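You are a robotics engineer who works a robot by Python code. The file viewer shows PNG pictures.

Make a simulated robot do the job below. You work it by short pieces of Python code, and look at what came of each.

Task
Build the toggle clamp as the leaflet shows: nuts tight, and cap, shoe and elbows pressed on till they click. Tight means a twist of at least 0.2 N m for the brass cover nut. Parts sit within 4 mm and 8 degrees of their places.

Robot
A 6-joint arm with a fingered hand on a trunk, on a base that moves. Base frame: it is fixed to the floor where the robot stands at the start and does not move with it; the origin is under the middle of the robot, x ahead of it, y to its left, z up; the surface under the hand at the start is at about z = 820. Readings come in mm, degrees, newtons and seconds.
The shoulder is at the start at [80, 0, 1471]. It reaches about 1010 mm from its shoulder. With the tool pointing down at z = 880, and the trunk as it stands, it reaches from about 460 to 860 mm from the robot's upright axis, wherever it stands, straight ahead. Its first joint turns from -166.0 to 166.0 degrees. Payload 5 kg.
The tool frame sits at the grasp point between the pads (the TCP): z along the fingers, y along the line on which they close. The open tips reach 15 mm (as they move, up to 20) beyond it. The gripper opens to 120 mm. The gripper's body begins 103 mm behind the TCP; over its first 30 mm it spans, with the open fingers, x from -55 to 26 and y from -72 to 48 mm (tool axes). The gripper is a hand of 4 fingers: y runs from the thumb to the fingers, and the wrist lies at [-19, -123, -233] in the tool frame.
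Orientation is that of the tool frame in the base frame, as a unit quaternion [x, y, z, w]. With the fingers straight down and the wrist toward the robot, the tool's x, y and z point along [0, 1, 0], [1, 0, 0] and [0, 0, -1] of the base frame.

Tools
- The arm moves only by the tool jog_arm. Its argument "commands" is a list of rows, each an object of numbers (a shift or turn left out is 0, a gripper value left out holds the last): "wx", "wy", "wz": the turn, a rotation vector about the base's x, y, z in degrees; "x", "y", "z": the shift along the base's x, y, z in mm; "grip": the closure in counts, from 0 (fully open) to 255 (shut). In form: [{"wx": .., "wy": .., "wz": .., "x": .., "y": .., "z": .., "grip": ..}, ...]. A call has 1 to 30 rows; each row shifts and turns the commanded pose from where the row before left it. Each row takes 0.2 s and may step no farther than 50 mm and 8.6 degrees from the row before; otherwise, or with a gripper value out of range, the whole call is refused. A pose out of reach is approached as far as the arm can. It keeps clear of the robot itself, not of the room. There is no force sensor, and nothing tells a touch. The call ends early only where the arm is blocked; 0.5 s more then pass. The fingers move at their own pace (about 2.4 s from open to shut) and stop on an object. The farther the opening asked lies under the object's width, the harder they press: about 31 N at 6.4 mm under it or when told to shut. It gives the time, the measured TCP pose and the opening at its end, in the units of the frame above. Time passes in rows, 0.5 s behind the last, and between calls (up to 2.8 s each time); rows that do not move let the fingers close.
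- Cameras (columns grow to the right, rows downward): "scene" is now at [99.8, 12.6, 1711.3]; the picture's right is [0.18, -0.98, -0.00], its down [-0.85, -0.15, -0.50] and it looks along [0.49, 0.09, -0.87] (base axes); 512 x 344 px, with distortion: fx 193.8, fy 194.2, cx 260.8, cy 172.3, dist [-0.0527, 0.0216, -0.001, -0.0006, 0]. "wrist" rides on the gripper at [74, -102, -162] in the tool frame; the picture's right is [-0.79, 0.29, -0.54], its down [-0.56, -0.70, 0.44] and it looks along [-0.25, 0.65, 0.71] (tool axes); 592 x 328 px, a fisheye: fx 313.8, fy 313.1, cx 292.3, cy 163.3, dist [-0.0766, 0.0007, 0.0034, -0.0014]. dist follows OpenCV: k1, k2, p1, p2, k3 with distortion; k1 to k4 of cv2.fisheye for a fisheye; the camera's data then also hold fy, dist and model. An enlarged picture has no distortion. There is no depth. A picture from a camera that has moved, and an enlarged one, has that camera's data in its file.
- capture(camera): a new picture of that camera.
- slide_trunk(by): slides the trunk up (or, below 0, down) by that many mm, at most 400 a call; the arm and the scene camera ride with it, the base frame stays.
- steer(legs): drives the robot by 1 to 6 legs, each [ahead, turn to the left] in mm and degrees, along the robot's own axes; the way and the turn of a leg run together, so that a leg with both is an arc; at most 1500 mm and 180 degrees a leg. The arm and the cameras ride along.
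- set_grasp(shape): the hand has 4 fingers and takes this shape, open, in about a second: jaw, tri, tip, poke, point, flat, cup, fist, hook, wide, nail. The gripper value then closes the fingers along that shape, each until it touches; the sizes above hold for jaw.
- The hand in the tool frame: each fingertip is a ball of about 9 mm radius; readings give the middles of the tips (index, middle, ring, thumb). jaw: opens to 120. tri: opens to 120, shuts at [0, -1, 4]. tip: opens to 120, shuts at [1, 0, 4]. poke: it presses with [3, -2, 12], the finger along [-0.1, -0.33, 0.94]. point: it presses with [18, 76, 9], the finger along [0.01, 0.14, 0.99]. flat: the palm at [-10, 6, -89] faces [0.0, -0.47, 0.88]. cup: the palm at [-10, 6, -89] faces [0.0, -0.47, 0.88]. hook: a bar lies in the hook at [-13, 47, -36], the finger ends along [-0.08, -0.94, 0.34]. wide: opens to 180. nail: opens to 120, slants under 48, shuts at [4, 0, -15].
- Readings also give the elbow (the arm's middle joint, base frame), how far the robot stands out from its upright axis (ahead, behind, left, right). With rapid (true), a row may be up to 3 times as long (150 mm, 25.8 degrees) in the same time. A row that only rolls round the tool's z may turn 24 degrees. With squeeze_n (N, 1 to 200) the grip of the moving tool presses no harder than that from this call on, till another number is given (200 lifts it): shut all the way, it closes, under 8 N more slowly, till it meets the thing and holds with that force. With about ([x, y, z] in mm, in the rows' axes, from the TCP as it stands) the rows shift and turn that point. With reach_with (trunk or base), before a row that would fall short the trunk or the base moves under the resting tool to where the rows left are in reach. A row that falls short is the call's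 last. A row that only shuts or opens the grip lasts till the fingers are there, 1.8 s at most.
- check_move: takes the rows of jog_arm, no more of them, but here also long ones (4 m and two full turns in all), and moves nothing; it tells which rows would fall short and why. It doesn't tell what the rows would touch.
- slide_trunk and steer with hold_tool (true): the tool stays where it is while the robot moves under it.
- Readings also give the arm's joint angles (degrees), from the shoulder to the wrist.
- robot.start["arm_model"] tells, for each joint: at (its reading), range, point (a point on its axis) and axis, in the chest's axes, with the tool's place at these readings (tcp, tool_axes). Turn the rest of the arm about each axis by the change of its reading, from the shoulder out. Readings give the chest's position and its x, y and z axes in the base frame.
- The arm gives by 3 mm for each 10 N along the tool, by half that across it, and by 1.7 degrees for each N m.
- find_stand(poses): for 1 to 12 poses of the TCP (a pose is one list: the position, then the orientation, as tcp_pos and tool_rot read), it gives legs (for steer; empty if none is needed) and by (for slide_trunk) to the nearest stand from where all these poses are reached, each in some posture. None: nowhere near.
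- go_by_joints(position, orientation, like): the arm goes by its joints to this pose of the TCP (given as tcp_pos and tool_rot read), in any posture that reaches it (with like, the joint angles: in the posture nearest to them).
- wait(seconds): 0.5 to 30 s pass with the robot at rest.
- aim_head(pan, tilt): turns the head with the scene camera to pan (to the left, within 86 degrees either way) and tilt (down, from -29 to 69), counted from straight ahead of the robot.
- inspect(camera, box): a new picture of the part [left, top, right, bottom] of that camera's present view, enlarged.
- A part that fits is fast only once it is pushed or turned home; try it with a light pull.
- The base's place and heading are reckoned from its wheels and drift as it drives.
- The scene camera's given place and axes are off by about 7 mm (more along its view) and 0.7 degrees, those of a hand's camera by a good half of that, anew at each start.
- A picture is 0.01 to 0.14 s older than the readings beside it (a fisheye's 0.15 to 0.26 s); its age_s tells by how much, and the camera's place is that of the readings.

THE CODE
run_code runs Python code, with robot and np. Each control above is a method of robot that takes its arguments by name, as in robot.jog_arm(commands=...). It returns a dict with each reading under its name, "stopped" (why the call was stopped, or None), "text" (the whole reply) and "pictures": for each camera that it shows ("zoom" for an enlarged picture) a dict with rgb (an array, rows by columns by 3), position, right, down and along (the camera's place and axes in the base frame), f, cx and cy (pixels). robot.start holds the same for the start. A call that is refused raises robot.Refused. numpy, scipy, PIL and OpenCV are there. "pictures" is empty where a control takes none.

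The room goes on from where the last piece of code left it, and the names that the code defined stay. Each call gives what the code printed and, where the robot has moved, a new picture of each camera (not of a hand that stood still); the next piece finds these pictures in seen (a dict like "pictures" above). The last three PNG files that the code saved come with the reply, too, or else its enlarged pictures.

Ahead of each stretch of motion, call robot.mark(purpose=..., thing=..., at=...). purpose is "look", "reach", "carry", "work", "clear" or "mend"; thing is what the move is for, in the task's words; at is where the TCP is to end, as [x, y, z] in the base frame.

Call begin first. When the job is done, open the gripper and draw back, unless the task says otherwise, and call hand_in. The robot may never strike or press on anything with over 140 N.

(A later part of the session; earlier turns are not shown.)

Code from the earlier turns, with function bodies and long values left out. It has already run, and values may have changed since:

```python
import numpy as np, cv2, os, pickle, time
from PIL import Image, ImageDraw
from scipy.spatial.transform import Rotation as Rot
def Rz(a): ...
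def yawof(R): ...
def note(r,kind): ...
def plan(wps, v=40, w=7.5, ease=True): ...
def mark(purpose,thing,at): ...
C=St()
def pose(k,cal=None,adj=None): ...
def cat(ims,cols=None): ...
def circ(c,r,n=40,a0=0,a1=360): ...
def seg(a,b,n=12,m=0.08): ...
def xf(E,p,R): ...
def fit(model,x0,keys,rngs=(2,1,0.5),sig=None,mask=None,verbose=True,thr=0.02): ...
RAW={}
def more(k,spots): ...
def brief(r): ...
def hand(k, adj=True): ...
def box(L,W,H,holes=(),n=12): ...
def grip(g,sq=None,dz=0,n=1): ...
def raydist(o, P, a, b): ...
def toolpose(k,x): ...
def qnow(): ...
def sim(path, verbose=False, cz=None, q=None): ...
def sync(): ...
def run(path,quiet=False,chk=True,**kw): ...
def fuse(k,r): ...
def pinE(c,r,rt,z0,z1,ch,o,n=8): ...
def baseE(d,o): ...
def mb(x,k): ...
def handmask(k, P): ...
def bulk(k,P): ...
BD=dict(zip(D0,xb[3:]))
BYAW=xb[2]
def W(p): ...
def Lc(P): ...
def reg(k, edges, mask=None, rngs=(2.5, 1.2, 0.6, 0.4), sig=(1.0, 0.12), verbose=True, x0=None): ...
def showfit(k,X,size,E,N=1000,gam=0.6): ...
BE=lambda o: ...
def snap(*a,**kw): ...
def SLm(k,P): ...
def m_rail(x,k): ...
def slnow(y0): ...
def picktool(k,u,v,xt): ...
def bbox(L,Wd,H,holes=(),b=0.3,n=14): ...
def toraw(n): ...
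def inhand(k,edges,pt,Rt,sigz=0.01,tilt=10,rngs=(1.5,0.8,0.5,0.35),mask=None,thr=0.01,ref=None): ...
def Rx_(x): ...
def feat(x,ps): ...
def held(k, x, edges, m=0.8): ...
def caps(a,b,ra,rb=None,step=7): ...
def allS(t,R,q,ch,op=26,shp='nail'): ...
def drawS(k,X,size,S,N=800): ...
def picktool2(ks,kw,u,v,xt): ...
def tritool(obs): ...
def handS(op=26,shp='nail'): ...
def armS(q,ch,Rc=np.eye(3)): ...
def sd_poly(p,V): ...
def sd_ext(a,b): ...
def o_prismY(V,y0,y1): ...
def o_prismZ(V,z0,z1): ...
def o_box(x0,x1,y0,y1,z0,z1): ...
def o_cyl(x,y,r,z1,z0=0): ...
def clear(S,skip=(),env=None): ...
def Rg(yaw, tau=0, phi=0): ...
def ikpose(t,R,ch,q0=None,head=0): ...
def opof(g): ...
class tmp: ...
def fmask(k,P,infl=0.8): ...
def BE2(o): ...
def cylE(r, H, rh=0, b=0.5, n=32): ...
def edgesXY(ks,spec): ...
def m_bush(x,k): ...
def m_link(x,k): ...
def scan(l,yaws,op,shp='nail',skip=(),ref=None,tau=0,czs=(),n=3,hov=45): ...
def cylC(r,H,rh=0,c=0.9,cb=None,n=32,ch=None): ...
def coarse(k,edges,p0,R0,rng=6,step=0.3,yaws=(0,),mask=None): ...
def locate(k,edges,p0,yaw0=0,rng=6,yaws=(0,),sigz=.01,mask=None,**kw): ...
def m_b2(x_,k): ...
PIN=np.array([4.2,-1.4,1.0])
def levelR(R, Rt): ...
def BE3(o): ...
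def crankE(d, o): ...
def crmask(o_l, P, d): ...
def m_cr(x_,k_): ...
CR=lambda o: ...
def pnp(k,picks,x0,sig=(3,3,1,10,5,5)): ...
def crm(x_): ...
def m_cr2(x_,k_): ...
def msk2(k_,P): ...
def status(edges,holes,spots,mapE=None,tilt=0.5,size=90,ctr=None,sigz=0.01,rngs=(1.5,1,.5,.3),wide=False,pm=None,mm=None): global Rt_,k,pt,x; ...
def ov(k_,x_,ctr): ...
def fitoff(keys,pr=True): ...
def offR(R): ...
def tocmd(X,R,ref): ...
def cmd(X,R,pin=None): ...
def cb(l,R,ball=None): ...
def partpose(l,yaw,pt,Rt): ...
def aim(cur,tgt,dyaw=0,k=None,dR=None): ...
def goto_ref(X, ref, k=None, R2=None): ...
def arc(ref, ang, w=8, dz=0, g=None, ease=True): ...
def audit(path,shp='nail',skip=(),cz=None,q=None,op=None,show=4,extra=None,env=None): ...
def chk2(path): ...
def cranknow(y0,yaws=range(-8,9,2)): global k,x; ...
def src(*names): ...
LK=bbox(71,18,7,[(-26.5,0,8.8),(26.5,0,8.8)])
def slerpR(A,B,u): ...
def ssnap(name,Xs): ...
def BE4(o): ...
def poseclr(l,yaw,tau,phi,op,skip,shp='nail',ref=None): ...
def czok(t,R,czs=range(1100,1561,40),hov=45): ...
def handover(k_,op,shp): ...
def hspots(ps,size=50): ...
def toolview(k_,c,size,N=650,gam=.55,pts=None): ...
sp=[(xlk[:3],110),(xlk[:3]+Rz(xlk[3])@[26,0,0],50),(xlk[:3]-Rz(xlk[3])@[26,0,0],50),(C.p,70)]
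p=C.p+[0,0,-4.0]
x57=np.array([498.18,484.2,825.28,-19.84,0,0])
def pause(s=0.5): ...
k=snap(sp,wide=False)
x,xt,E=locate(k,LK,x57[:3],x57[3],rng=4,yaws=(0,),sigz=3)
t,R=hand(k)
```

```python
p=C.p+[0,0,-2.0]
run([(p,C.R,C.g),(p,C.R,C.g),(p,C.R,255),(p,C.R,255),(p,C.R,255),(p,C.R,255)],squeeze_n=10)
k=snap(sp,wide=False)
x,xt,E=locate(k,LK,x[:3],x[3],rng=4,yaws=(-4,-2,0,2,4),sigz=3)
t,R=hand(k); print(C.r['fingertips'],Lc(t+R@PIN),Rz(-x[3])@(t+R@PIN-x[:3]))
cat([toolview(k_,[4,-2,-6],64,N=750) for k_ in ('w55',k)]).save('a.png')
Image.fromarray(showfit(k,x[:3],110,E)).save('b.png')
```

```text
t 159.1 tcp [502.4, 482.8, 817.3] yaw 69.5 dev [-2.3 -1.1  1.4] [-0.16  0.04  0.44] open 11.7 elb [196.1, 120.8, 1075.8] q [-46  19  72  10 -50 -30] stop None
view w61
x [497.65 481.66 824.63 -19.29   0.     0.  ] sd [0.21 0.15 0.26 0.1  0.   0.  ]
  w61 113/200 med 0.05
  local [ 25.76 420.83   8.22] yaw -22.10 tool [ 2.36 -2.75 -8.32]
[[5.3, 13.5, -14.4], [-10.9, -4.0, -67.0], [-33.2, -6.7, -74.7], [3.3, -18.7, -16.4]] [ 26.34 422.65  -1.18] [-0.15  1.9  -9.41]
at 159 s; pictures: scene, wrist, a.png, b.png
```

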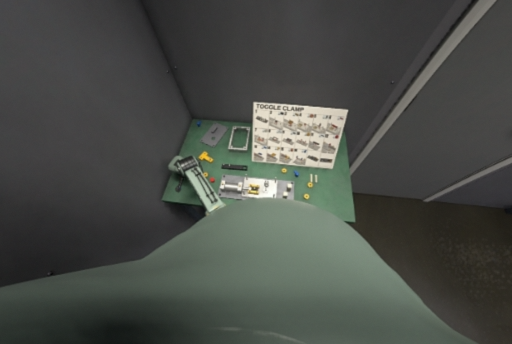

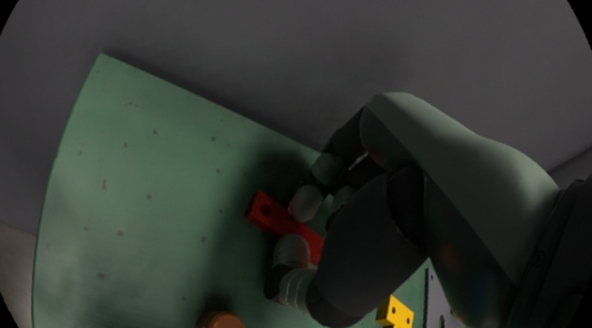

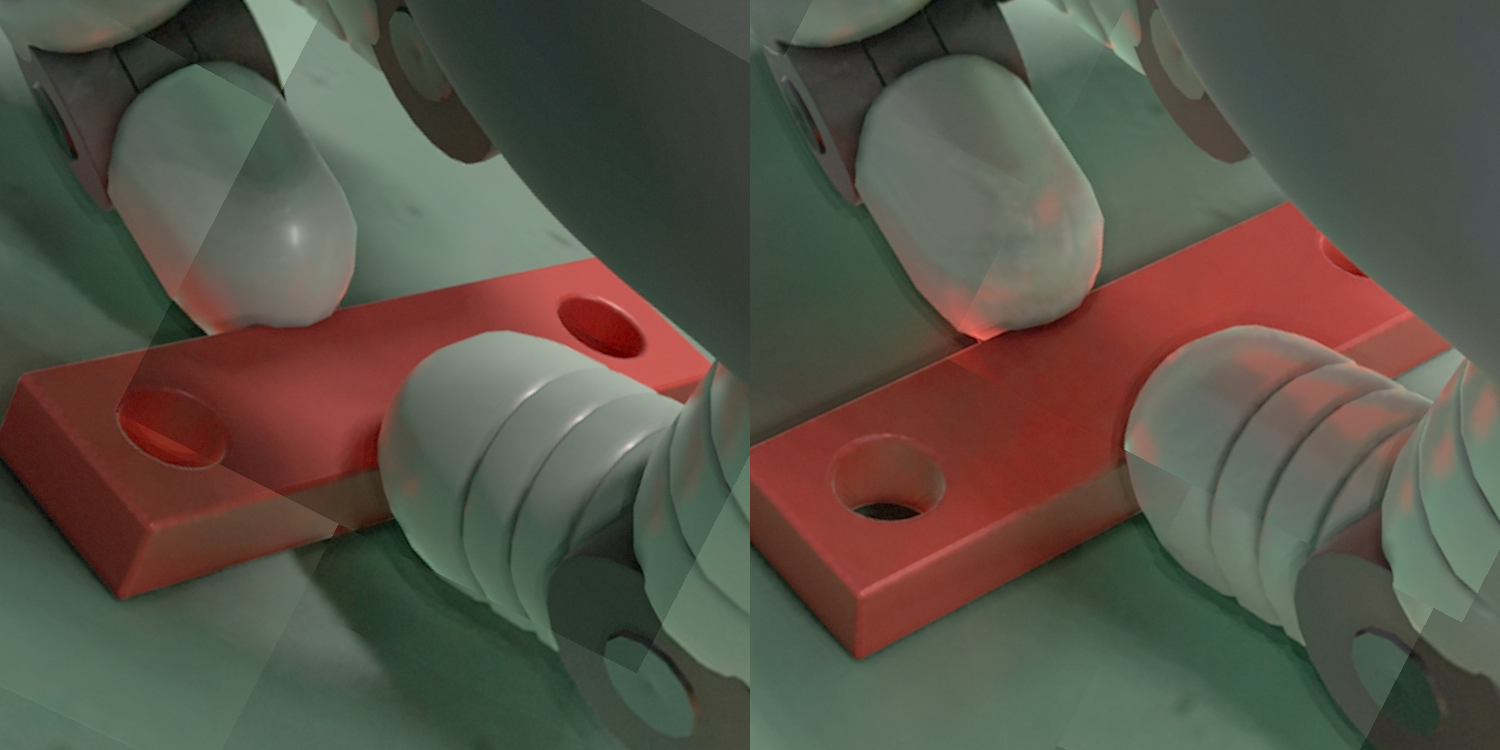

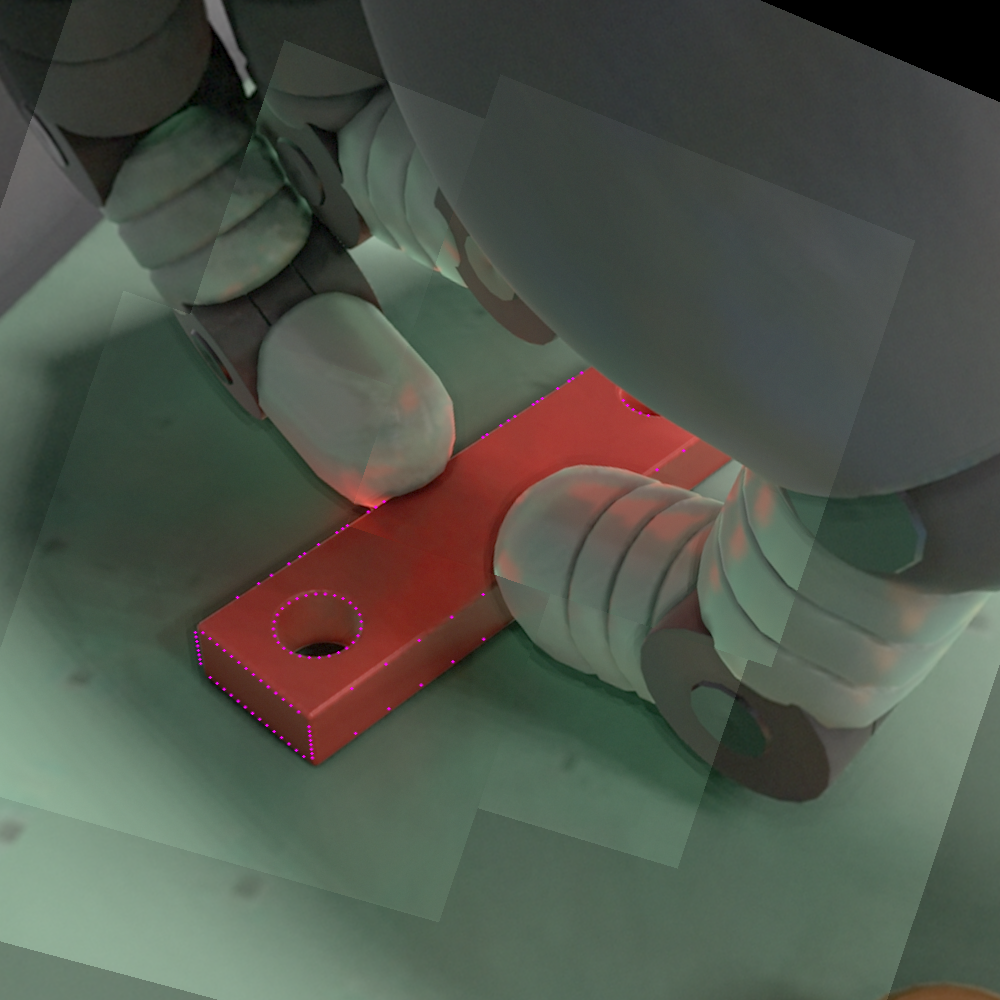

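```python
pt,Rt_=toolpose(k,x)
mark('carry','red link',partpose([-26,26.7,52],-90,pt,Rt_)[0])
pa=[(C.p+[0,0,dz],C.R,255) for dz in (2,5,10,17,25,32,32,32)]
run(pa)
k=snap(hspots([[0,0,0]],110)+hspots([[26,0,0],[-26,0,0]]),wide=False)
x,pt,Rt_,E=inhand(k,LK,pt,Rt_,sigz=1,tilt=10,rngs=(2.5,1.5,.8,.5,.3))
print(C.r['fingertips'])
Image.fromarray(showfit(k,x[:3],110,E)).save('a.png')
```

```text
t 160.8 tcp [502.5, 482.7, 848.7] yaw 69.5 dev [-2.2 -1.2  0.8] [-0.16  0.04  0.44] open 9.0 elb [194.7, 115.2, 1077.0] q [-46  18  78   9 -56 -29] stop None
view w62
x [495.61 481.45 855.89 -15.62  -6.48   1.29] sd [0.5  0.34 0.62 0.43 0.68 0.52]
  w62 50/200 med 0.11
  tool [ 3.77 -2.81 -8.6 ] local [ 23.72 420.73  39.48] yaw -18.43 tilt [-6.48  1.29]
[[4.8, 12.6, -13.9], [-11.4, -2.9, -69.7], [-33.4, -5.1, -78.0], [2.1, -19.3, -15.8]]
at 161 s; pictures: scene, wrist, a.png
```

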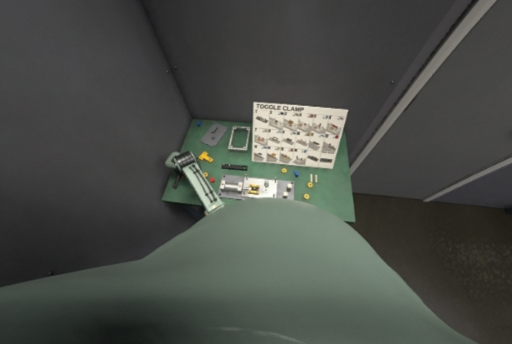

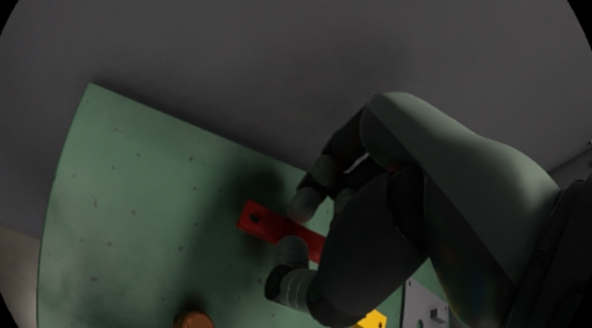

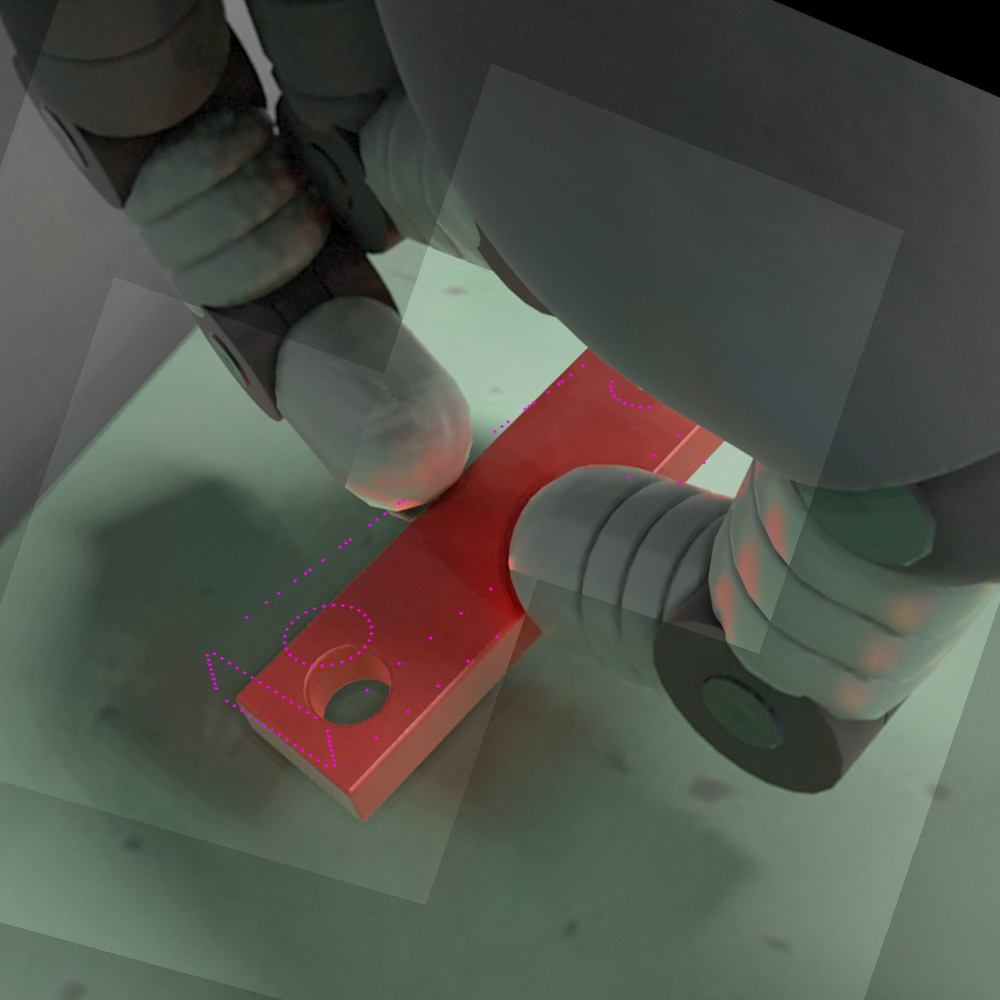

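```python
x0=pnp(k,[([-35.3,8.9,-.1],(238,697)),([-35.3,-8.9,-.1],(349,793)),([-35.3,-8.9,-6.9],(365,820)),([-26.5,0,0],(348,684))],np.r_[x[:3]-[0,0,3],-20,0,-8],sig=(3,3,3,5,10,10))
def lmask(k_,P):
    t,R=hand(k_); 
    return handmask(k_,P)
pt,Rt_=toolpose(k,x0)
x,pt,Rt_,E=inhand(k,LK,pt,Rt_,sigz=3,tilt=15,rngs=(1.5,1,.6,.4,.3))
print(np.degrees(Rot.from_matrix(Rt_@(Rg(0).T@Rz(-90)).T).as_rotvec()))
Image.fromarray(showfit(k,x[:3],100,E)).save('a.png')
```

```text
pnp [496.51 479.85 853.43 -18.65  -3.88 -16.93] res [-0.09 -0.09 -0.02 -0.06  0.1  -0.04  0.01  0.18]
x [495.95 479.73 853.77 -17.89  -1.91 -16.5 ] sd [0.55 0.39 0.82 0.29 0.88 0.39]
  w62 109/200 med 0.05
  tool [ 3.21 -4.42 -6.44] local [ 23.97 418.98  37.35] yaw -20.71 tilt [ -1.91 -16.5 ]
[-0.6  -6.08 -3.07]
at 161 s; pictures: a.png
```

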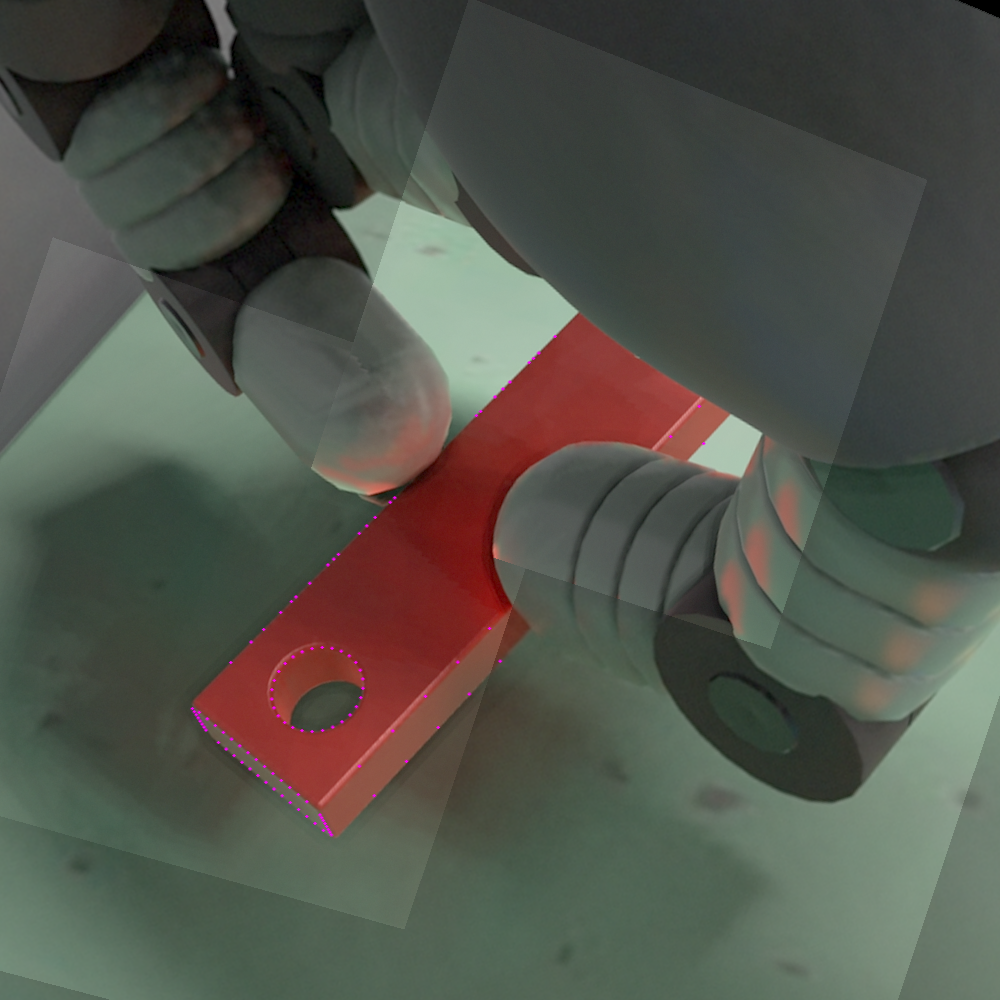

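```python
LKP=np.array([[x_,0,-3.5,r_] for x_ in np.linspace(-30,30,7) for r_ in (7,)])
ex=np.c_[LKP[:,:3]@Rt_.T+pt,LKP[:,3]]
def Rpart(yaw,tx=0,ty=0): return Rz(BYAW)@Rot.from_rotvec(np.radians([tx,ty,0])).as_matrix()@Rz(yaw)
def partpose2(l,Rp): R=Rp@Rt_.T; return tocmd(W(l),R,pt),R
def describe(R):
    up=R.T@[0,0,1.]; return 'yaw %.1f tau %.1f phi %.1f'%(yawof(R)-BYAW,np.degrees(np.arctan2(up[0],-up[2])),np.degrees(np.arcsin(up[1])))
Rp=Rpart(-90,-9.5,-1.5)
ph,Rh=partpose2([-26.1,26.7,67.5],Rp); print(describe(Rh),describe(C.R),Rp@[26.5,0,0])
top_=ph[2]+45
p1=np.r_[C.p[:2]+[0,-25],top_-25]; p2=np.r_[ph[:2]+[0,25],top_]
path=plan([(p1,slerpR(C.R,Rh,.05),255),(p1*0.75+p2*0.25+[0,0,20],slerpR(C.R,Rh,.3),255),(p2,Rh,255),(ph+[0,0,20],Rh,255),(ph,Rh,255)],v=28,w=6)
audit(path,'nail',op=12,extra=ex,show=7); print(chk2(path))
pe,_=partpose2([-26.1,26.7,51.5],Rp); audit([(pe,Rh,255)],'nail',op=12,show=6)
```

```text
yaw -3.0 tau -3.3 phi 1.2 yaw 66.2 tau -10.0 phi 3.5 [  1.23 -26.11   4.37]
margins [118.7  51.8  20.8 148.7  35.7 144.2] err 0.00 max step [3.7 2.7 5.7 2.6 4.4 4.7]
rows 19 [(0.9, 'part', 'pin', 18), (7.1, 'mid', 'crank', 18), (13.3, 'part', 'rail2', 18), (13.4, 'part', 'rail1', 18), (19.1, 'part', 'slider', 18), (19.3, 'part', 'rod', 18), (24.2, 'part', 'pivot', 18)]
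every row is in reach
margins [148.   51.4  28.3 150.5  46.9 155.9] err 0.00 max step 
rows 1 [(-4.2, 'mid', 'crank', 0), (2.5, 'thumb', 'rail1', 0), (3.9, 'index', 'rail2', 0), (13.2, 'thumb', 'slider', 0), (13.8, 'thumb', 'pin', 0), (15.1, 'index', 'pivot', 0)]
at 161 s; pictures: scene, wrist
```

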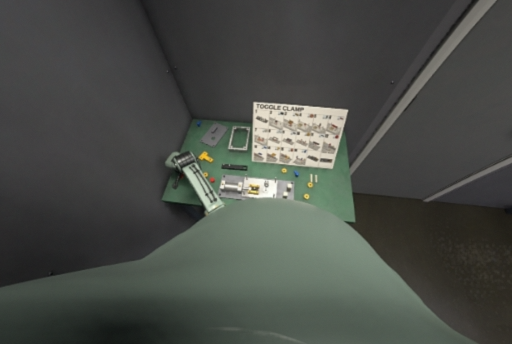

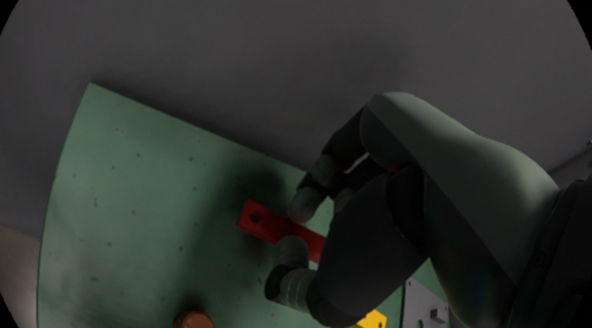

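```python
run(path+[path[-1]]*3)
BSP=[(W([-26,45,50]),70),(W([-26,5,50]),70),(W([28,100,50]),70),(W([-52,100,50]),70),(W([-26,122,60]),50),(W([10,60,20]),110),(W([-26,60,40]),110)]
LH=[[-26.5,0,-7],[26.5,0,-7],[0,0,-7]]
status(LK,LH,BSP,mapE=BE4,tilt=5,size=120,sigz=2)
print(C.r['fingertips'])
```

```text
t 165.3 tcp [470.3, 78.8, 878.2] yaw 0.4 dev [-1.3 -2.6  1. ] [0.26 0.11 0.54] open 9.0 elb [21.4, -15.8, 1046.1] q [-15 -15 122 -12 -71  14] stop None
view w63
x [465.34  83.02 885.09 -90.27 -14.64  -0.16] sd [0.53 0.27 0.88 0.27 0.43 0.82]
  w63 108/200 med 0.06
  tool [ 3.84 -4.57 -7.02] local [-26.07  24.26  68.68] yaw -93.09 tilt [-14.64  -0.16]
x [ 0.23  0.8   0.32  0.08  0.03 -0.06] sd [0.18 0.21 0.22 0.06 0.06 0.04]
  w63 139/272 med 0.03
hand local [-21.44  20.74  62.14] map-cmd [-1.48 -1.68  1.37]
x [465.12  84.06 885.76 -90.44 -14.67   0.23] sd [0.52 0.27 0.87 0.27 0.41 0.79]
  w63 108/200 med 0.06
  tool [ 3.95 -4.85 -7.52] local [-26.24  25.3   69.34] yaw -93.25 tilt [-14.67   0.23]
[[-24.91  49.13  55.86]
 [-27.8   -2.06  69.28]
 [-26.35  23.53  62.57]]
[[4.8, 12.6, -13.9], [-11.4, -2.9, -69.7], [-33.4, -5.1, -78.0], [2.9, -19.0, -16.1]]
at 165 s; pictures: scene, wrist, a.png
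```

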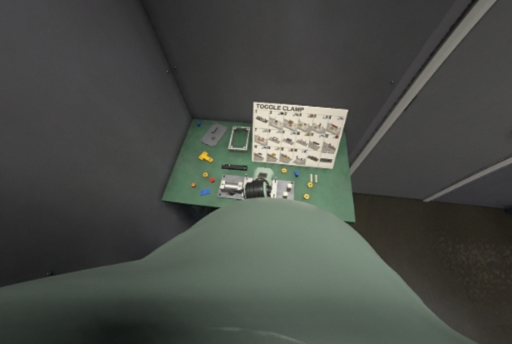

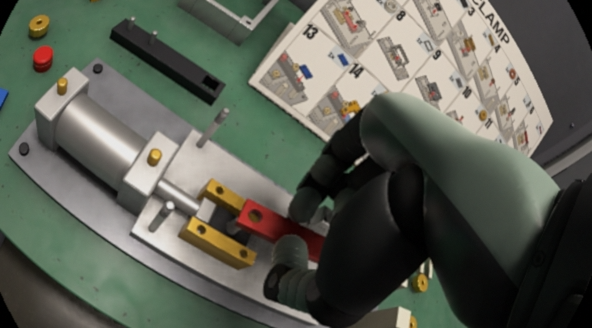

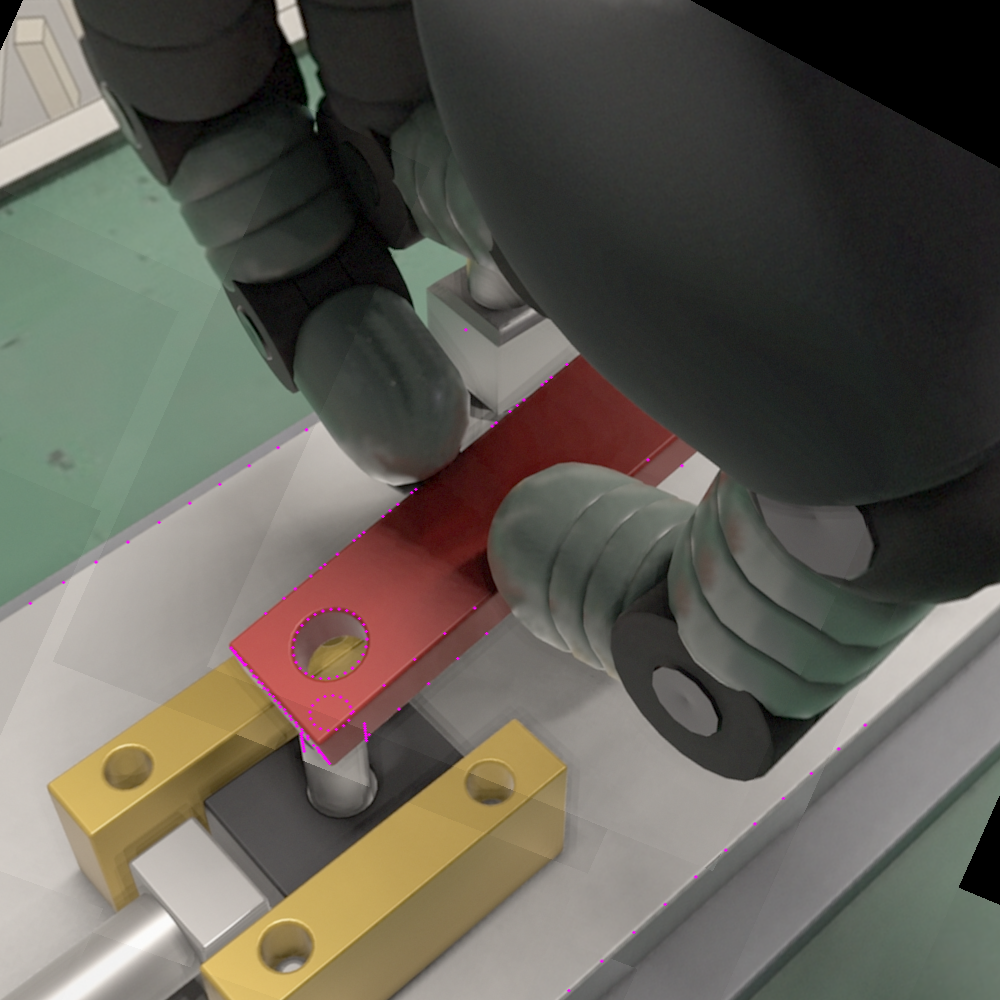

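```python
a,b=[toolview(k_,[8,-4,-4],90,N=750) for k_ in ('w62',k)]
cat([a,b]).save('a.png')
for k_ in ('w62','w63'):
    for (p0,R0) in ((pt,Rt_),toolpose('w62',np.array([495.95,479.73,853.77,-17.89,-1.91,-16.5]))):
        x_,p_,R_,E=inhand(k_,LK,p0,R0,sigz=5,tilt=20,rngs=(1,.6,.4,.3,.3))
        print('   rel',np.degrees(Rot.from_matrix(R_@(Rg(0).T@Rz(-90)).T).as_rotvec()))
```

```text
x [494.41 478.78 856.25 -18.84  -6.24 -15.47] sd [0.56 0.4  0.85 0.27 0.76 0.35]
  w62 115/200 med 0.05
  tool [ 3.86 -5.7  -9.16] local [ 22.39 418.11  39.84] yaw -21.65 tilt [ -6.24 -15.47]
   rel [ 3.73 -6.58 -2.53]
x [494.3  478.69 856.42 -18.86  -6.31 -15.46] sd [0.55 0.4  0.83 0.27 0.74 0.35]
  w62 115/200 med 0.05
  tool [ 3.9  -5.81 -9.35] local [ 22.27 418.03  40.01] yaw -21.67 tilt [ -6.31 -15.46]
   rel [ 3.8  -6.59 -2.52]
x [464.94  84.14 886.06 -90.47 -14.68   0.43] sd [0.57 0.29 0.95 0.27 0.41 0.83]
  w63 108/200 med 0.06
  tool [ 4.02 -5.03 -7.84] local [-26.42  25.4   69.65] yaw -93.28 tilt [-14.68   0.43]
   rel [  1.55 -11.67   0.55]
x [464.99  84.12 885.98 -90.46 -14.68   0.37] sd [0.57 0.29 0.95 0.27 0.42 0.83]
  w63 108/200 med 0.06
  tool [ 4.   -4.98 -7.75] local [-26.37  25.37  69.57] yaw -93.27 tilt [-14.68   0.37]
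   rel [  1.5  -11.66   0.54]
at 165 s; pictures: a.png
```

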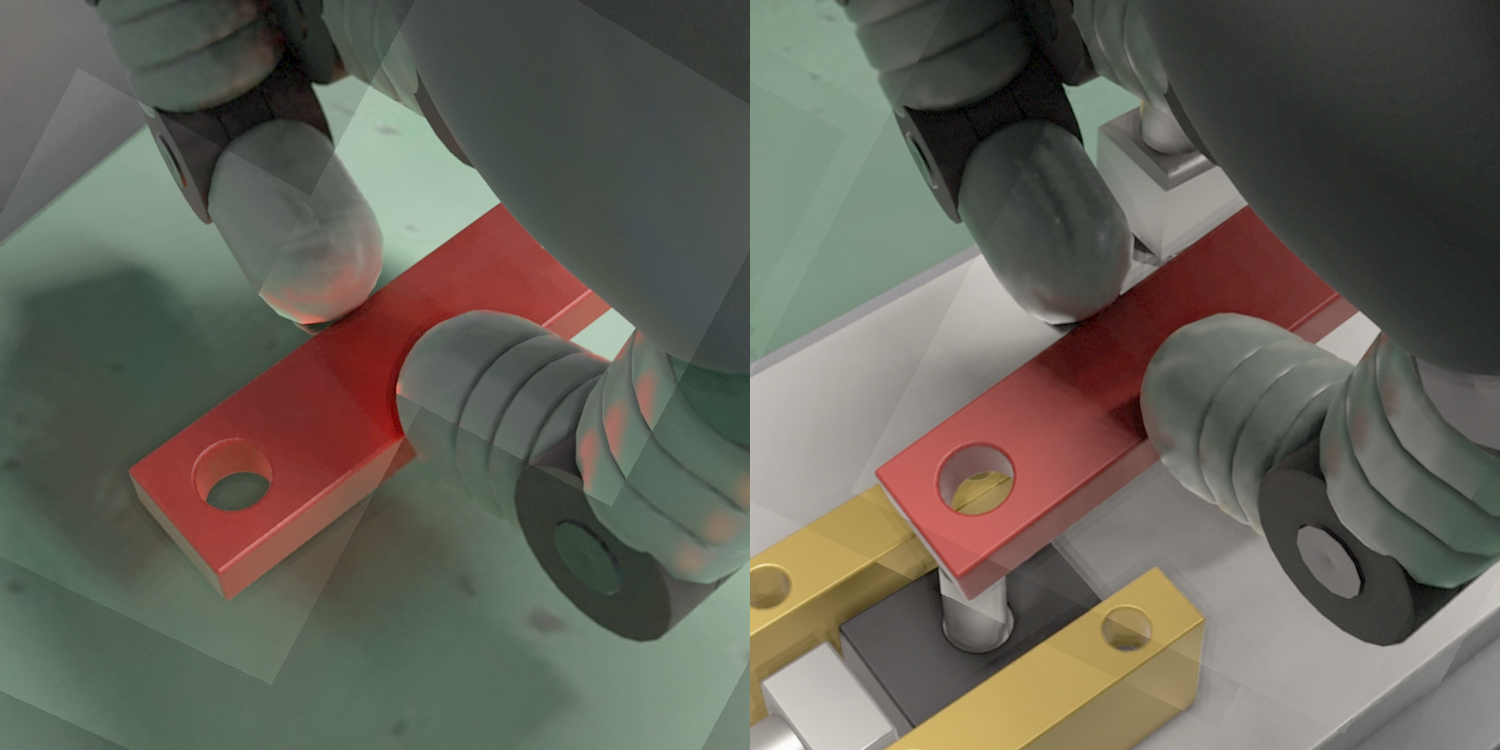

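```python
c=pt+Rt_@[-28,0,-3]
t,R=hand(k); more(k,[(t+R@c,36),(t+R@(pt+Rt_@[15,0,0]),45)])
cat([toolview(k_,c,36,N=750) for k_ in ('w62',k)]).save('a.png')
```

```text
at 165 s; pictures: a.png
```

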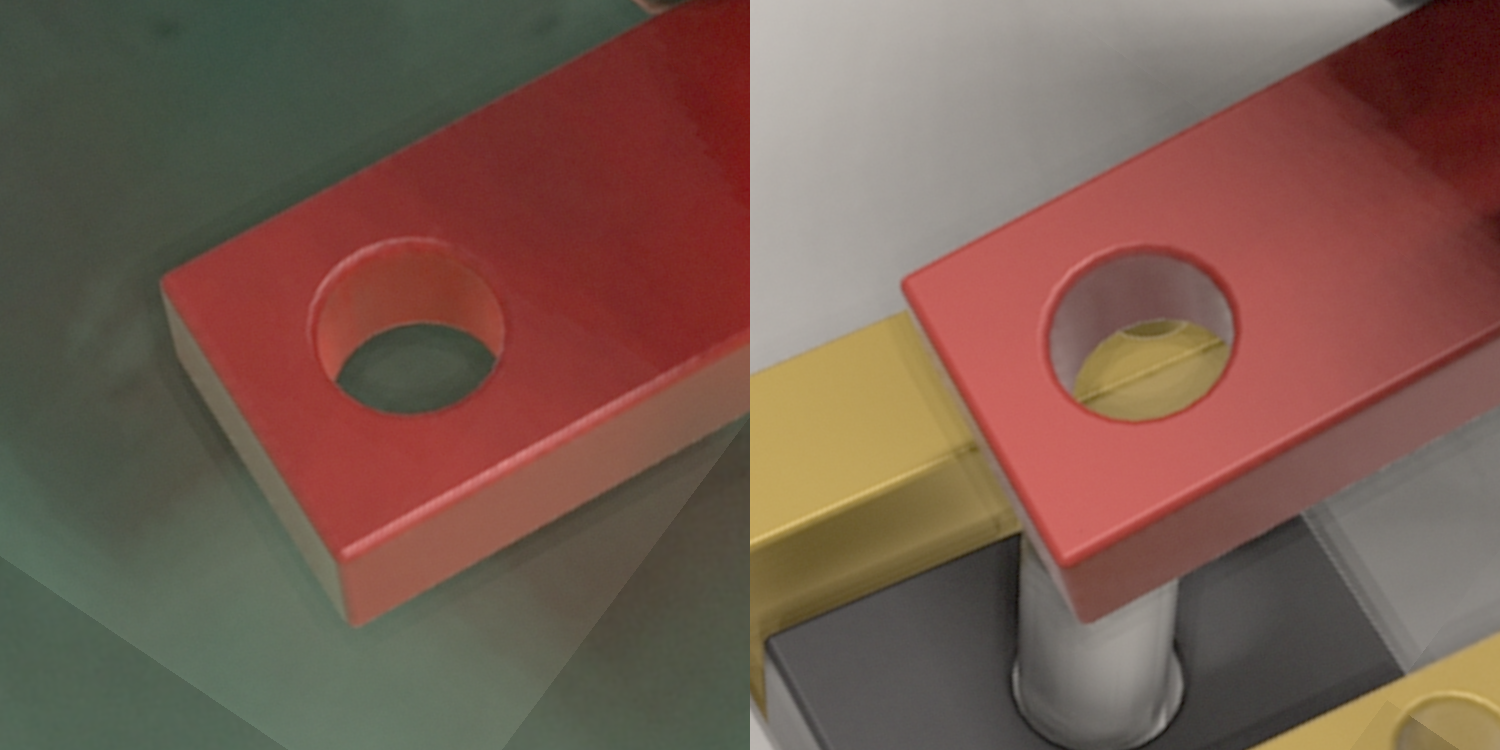

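```python
def rbox(L,Wd,H,holes=(),b=0.5,n=16):
    # outline-only model of a box with rounded edges and through holes (top at z=0)
    l,w=L/2-b,Wd/2-b; c=[(-l,-w),(l,-w),(l,w),(-l,w)]; zt,zb=-b,-H+b; ctr=np.array([0,0,-H/2])
    def off(P,T,o,out):
        v=P-o; nn=np.cross(v,T); nn/=np.linalg.norm(nn,axis=1)[:,None]; s=np.sign((nn*out).sum(1))[:,None]; return P+nn*s*b,T
    def f(o):
        E=[]; vis=[]
        for i in range(4):
            a,b_=np.array(c[i]),np.array(c[(i+1)%4]); nn=np.array([b_[1]-a[1],a[0]-b_[0]]); vis.append((o[:2]-a)@nn>0)
        for i in range(4):
            a,b_=c[i],c[(i+1)%4]; z=zb if vis[i] else zt; P,T=seg([*a,z],[*b_,z],2*n if i%2==0 else n,0.04); E.append(off(P,T,o,P-ctr))
            if vis[i]!=vis[i-1]: P,T=seg([*a,zt],[*a,zb],6,0.15); E.append(off(P,T,o,P-ctr))
        for x_,y_,d in holes:
            a=np.degrees(np.arctan2(o[1]-y_,o[0]-x_)); sh=np.hypot(o[0]-x_,o[1]-y_)/o[2]*(H-b); half=np.degrees(np.arccos(min(sh/d,1)))
            for z,a0,hw in ((zt,a,max(half-8,50)),(zb,a+180,half-10)):
                if hw<12: 
                    z,a0,hw=zt,a,30
                P,T=circ([x_,y_,z],d/2+b,14,a0-hw,a0+hw); E.append(off(P,T,o,np.array([x_,y_,-H/2])-P*[1,1,0]-[0,0,-H/2]))
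        return E
    return f
def fitdims(mk,d0,views,sig,rngs=(.8,.5,.3,.25),sigz=3,mask=None):
    # shared dimensions, one flat pose per view
    nd=len(d0); ks=list(views)
    def m(x_,kk):
        i=ks.index(kk); q=x_[nd+4*i:nd+4*i+4]; R=Rz(q[3]); return xf(mk(*x_[:nd])(R.T@(pose(kk)[0]-q[:3])),q[:3],R)
    return m,np.r_[d0,np.concatenate([views[k_][:4] for k_ in ks])],np.r_[sig,[30,30,sigz,30]*len(ks)],ks
def fitv(model,x0,keys,sig,rngs,mask=None,thr=0.01):
    # like fit, for models whose point count is fixed within a pass
    return fit(model,x0,keys,rngs=rngs,sig=sig,mask=mask or handmask,thr=thr)
views={'w50':np.array([503.23,491.73,823.61,-20.65]),'w53':np.array([501.27,489.92,823.61,-20.88]),'w57':np.array([498.13,484.17,825.34,-19.84]),'w60':np.array([498.21,482.53,824.95,-19.93])}
m,x0,sg,ks=fitdims(lambda W_,H_,d_,sp_,b_:rbox(71,W_,H_,[(-sp_/2,0,d_),(sp_/2,0,d_)],b_),[18,7,8.6,53,.5],views,[1,1,1,1,.2])
xx=fitv(m,x0,ks,sg,(.8,.5,.3,.25)); print(xx[:5])
LK2=rbox(71,xx[0],xx[1],[(-xx[3]/2,0,xx[2]),(xx[3]/2,0,xx[2])],xx[4])
for k_ in ('w62','w63'):
    x_,p_,R_,E=inhand(k_,LK2,pt,Rt_,sigz=5,tilt=20,rngs=(1,.6,.4,.3,.25))
    print('   rel',np.degrees(Rot.from_matrix(R_@(Rg(0).T@Rz(-90)).T).as_rotvec()))
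print(feat(x_,LH))
Image.fromarray(showfit(k,x_[:3]+[0,10,-3],80,E)).save('a.png')
```

```text
x [ 17.78   7.91   9.08  53.27   0.17 503.53 491.74 823.06 -20.6  501.95 490.01 823.28 -20.91 499.4  484.84 824.1  -19.78 499.48 483.21 823.73 -19.84] sd [0.04 0.15 0.07 0.08 0.13 0.12 0.03 0.25 0.06 0.27 0.11 0.27 0.09 0.21 0.14 0.27 0.09 0.21 0.14 0.26 0.09]
  w50 152/164 med 0.02; w53 131/164 med 0.03; w57 125/164 med 0.02; w60 117/164 med 0.02
[17.78  7.91  9.08 53.27  0.17]
x [497.32 480.56 852.09 -17.34  -0.36 -16.44] sd [0.37 0.27 0.54 0.36 0.56 0.48]
  w62 85/164 med 0.02
  tool [ 2.54 -3.26 -4.55] local [ 25.38 419.75  35.67] yaw -20.15 tilt [ -0.36 -16.44]
   rel [-2.01 -5.52 -3.49]
x [467.61  82.54 881.54 -89.45 -13.94  -4.11] sd [0.36 0.2  0.58 0.3  0.51 0.53]
  w63 84/164 med 0.04
  tool [ 2.65 -2.45 -3.19] local [-23.83  23.67  65.13] yaw -92.27 tilt [-13.94  -4.11]
   rel [ -2.88 -10.94  -0.34]
[[-22.17  47.65  51.96]
 [-24.65  -3.73  64.75]
 [-23.41  21.96  58.36]]
at 165 s; pictures: a.png
```

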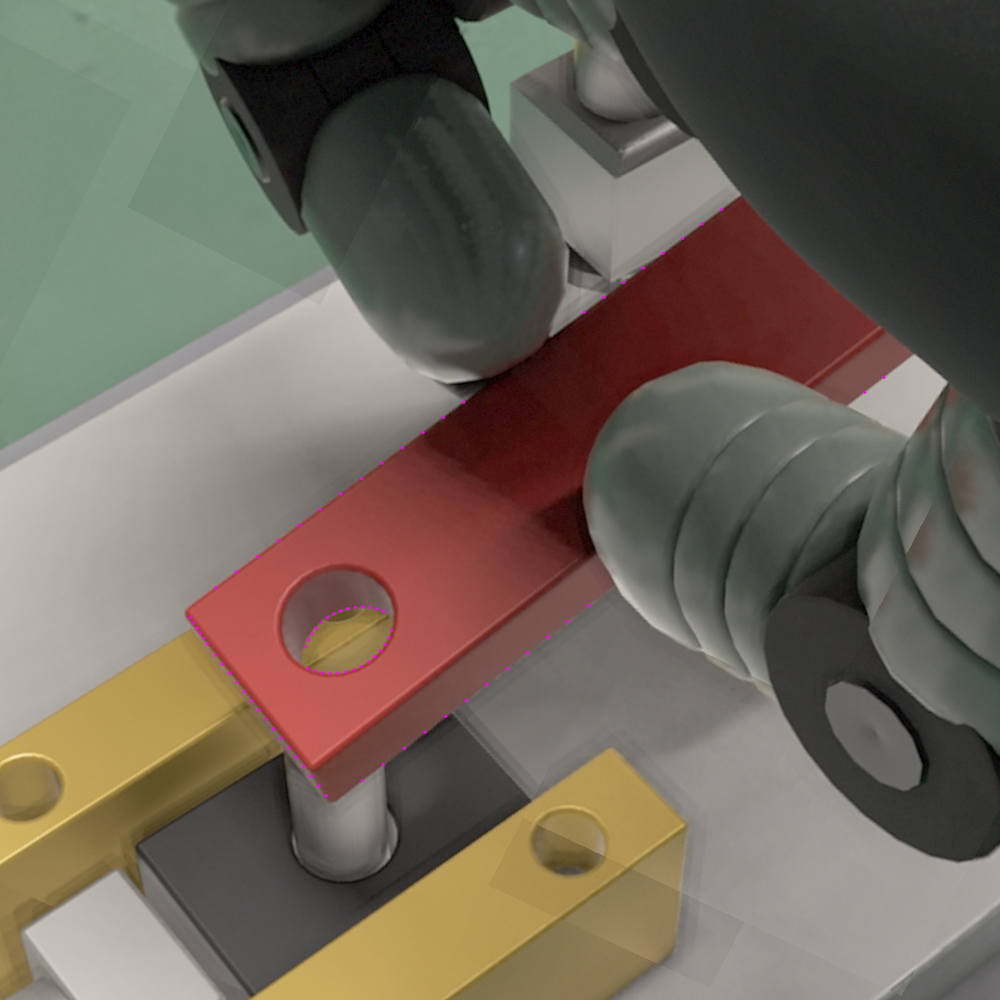

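```python
def inhandY(k,edges,pt0,Rt0,ty,sy=0.3,tilt=20,rngs=(1,.6,.4,.3,.25),mask=None,sigyaw=30):
    # pose of a held part, with its centre's tool y given (the pinch's middle)
    t,R=hand(k)
    def Rof(x_): return Rot.from_rotvec(np.radians(x_[3:])).as_matrix()@Rt0
    def m(x_,kk):
        Q=R@Rof(x_); p_=t+R@x_[:3]; return xf(edges(Q.T@(pose(kk)[0]-p_)),p_,Q)
    o=R.T@(pose(k)[0]-t); p0=pt0+(o-pt0)*(ty-pt0[1])/(o[1]-pt0[1])
    x_=fit(m,[*p0,0,0,0],[k],rngs=rngs,sig=[30,sy,30,tilt,tilt,sigyaw],mask=mask or handmask,thr=.01,verbose=False)
    Rt1=Rof(x_); Rp=R@Rt1; yw=np.degrees(np.arctan2(Rp[1,0],Rp[0,0])); n=Rp[:,2]; ax=np.cross([0,0,1.],n); tl=np.degrees(ax/np.linalg.norm(ax)*np.arcsin(np.linalg.norm(ax)))
    Q=Rot.from_rotvec(np.radians(tl)).as_matrix().T@Rp; yw=np.degrees(np.arctan2(Q[1,0],Q[0,0]))
    X=np.r_[t+R@x_[:3],yw,tl[:2]]; print('  tool',x_[:3],'local',Lc(X[:3]),'yaw %.2f'%(yw-BYAW),'tilt',Rz(-BYAW)@tl); return X,x_[:3],Rt1,m(x_,k)
x,pt,Rt_,E=inhandY(k,LK2,p_,R_,-3.1,sy=0.05); f=feat(x,LH); print(f)
dy=np.degrees(np.arctan2(f[0,0]-f[1,0],f[0,1]-f[1,1])); print(dy)
p,R=aim(f[0],[-26.0,52.7,f[0,2]+0.7],dy)
p2=p+[0,0,48.6-f[0,2]-0.7]
print(p-C.p,describe(R))
pa=plan([(p,R,255)],v=3,w=2)+[(p,R,255)]+[(p+(p2-p)*u,R,255) for u in (.4,.75,1,1,1,1)]
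run(pa)
k=snap(BSP+hspots([[-26,0,-3]],36)+hspots([[10,0,0]],50),wide=False)
x,pt,Rt_,Es=inhandY(k,LK2,pt,Rt_,-3.1,sy=.05)
E=reg(k,BE4,mask=held(k,x,LK))
x,pt,Rt_,Es=inhandY(k,LK2,pt,Rt_,-3.1,sy=.05); print(feat(x,LH),C.r['fingertips'])
Image.fromarray(showfit(k,W([-26,42,50]),75,E+Es)).save('a.png')
```

```text
tool [ 2.96 -3.09 -4.31] local [-24.47  24.06  66.22] yaw -92.49 tilt [-14.41  -2.97   0.  ]
[[-22.79  47.97  52.92]
 [-25.43  -3.33  65.98]
 [-24.11  22.32  59.45]]
2.9488596021461007
[-2.03  4.73  0.7 ] yaw -0.0 tau -3.3 phi 1.2
t 167.2 tcp [466.9, 85.3, 873.0] yaw 2.9 dev [-2.7 -0.9  0.1] [0.39 0.2  0.19] open 9.0 elb [15.2, -18.2, 1048.0] q [-15 -15 121 -11 -69  12] stop None
view w64
  tool [ 3.13 -3.09 -4.22] local [-27.51  29.48  60.92] yaw -89.09 tilt [-12.02  -4.01   0.  ]
x [ 0.58  0.79  0.14 -0.03 -0.01 -0.05] sd [0.17 0.21 0.23 0.06 0.06 0.04]
  w64 131/272 med 0.03
  tool [ 3.12 -3.09 -4.22] local [-26.93  30.07  61.12] yaw -89.14 tilt [-12.05  -4.04   0.  ]
[[-26.64  54.52  48.74]
 [-26.24   2.7   59.85]
 [-26.44  28.61  54.3 ]] [[4.8, 12.6, -13.9], [-11.4, -2.9, -69.7], [-33.4, -5.1, -78.0], [2.9, -19.0, -16.1]]
at 167 s; pictures: scene, wrist, a.png
```

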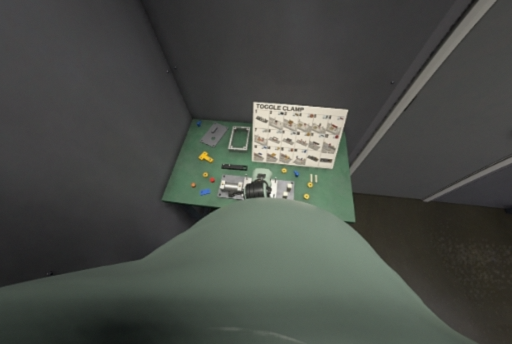

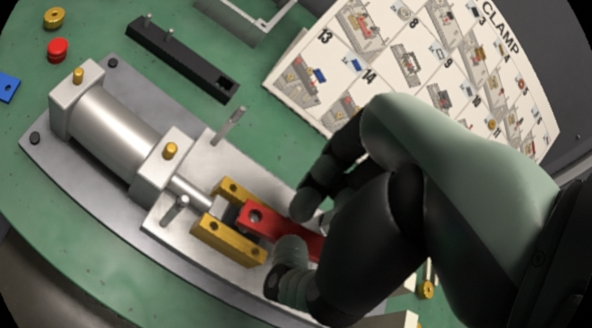

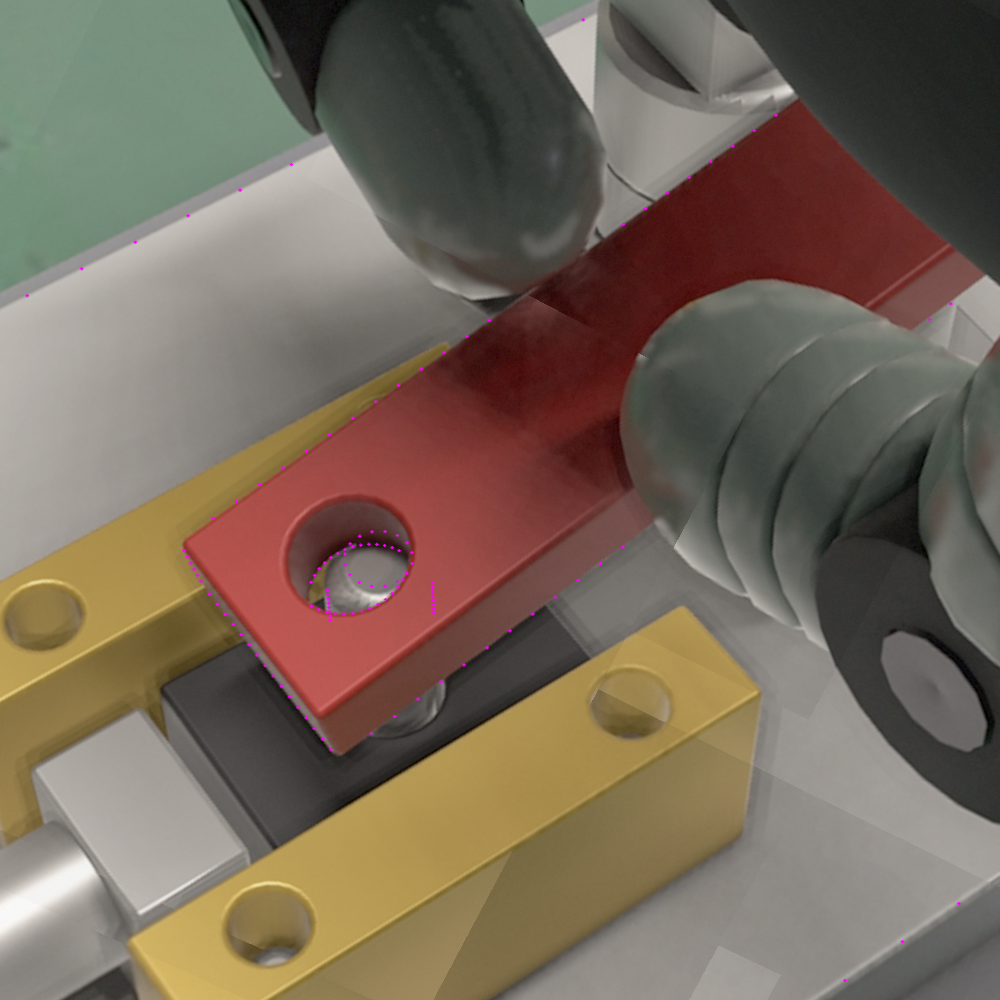

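```python
def linkstat(ctr=(-26,42,48),size=75):
    global k,x,pt,Rt_
    k=snap(BSP+hspots([[-26,0,-3]],36)+hspots([[10,0,0]],50),wide=False)
    x,pt,Rt_,Es=inhandY(k,LK2,pt,Rt_,-3.1,sy=.05,rngs=(2,1.2,.6,.4,.25))
    E=reg(k,BE4,mask=held(k,x,LK))
    x,pt,Rt_,Es=inhandY(k,LK2,pt,Rt_,-3.1,sy=.05); print(feat(x,LH),C.r['fingertips'])
    Image.fromarray(showfit(k,W(ctr),size,E+Es)).save('a.png')
BD['zq']=50.2
p=C.p+Rz(BYAW)@[0.3,-2.0,0]
run([(C.p+(p-C.p)*.5,C.R,255),(p,C.R,255)]+[(p+[0,0,-dz],C.R,255) for dz in (1.2,2.6,4,4,4,4)])
linkstat()
```

```text
t 168.9 tcp [467.3, 83.8, 869.8] yaw 2.9 dev [-2.7 -0.4  0.9] [0.39 0.19 0.11] open 9.1 elb [14.8, -17.1, 1049.8] q [-15 -15 120 -11 -69  12] stop None
view w65
  tool [ 2.9  -3.09 -4.58] local [-26.78  27.78  57.36] yaw -89.72 tilt [-6.1  -4.17  0.  ]
x [ 0.33  0.3   0.28 -0.   -0.04 -0.07] sd [0.17 0.21 0.23 0.06 0.06 0.04]
  w65 131/272 med 0.03
  tool [ 2.9  -3.09 -4.58] local [-26.44  27.92  57.71] yaw -89.79 tilt [-6.1  -4.21  0.  ]
[[-25.92  53.53  47.95]
 [-25.93   0.83  53.6 ]
 [-25.93  27.18  50.77]] [[4.8, 12.6, -13.9], [-11.4, -2.9, -69.7], [-33.4, -5.1, -78.0], [2.9, -19.0, -16.1]]
at 169 s; pictures: scene, wrist, a.png
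```

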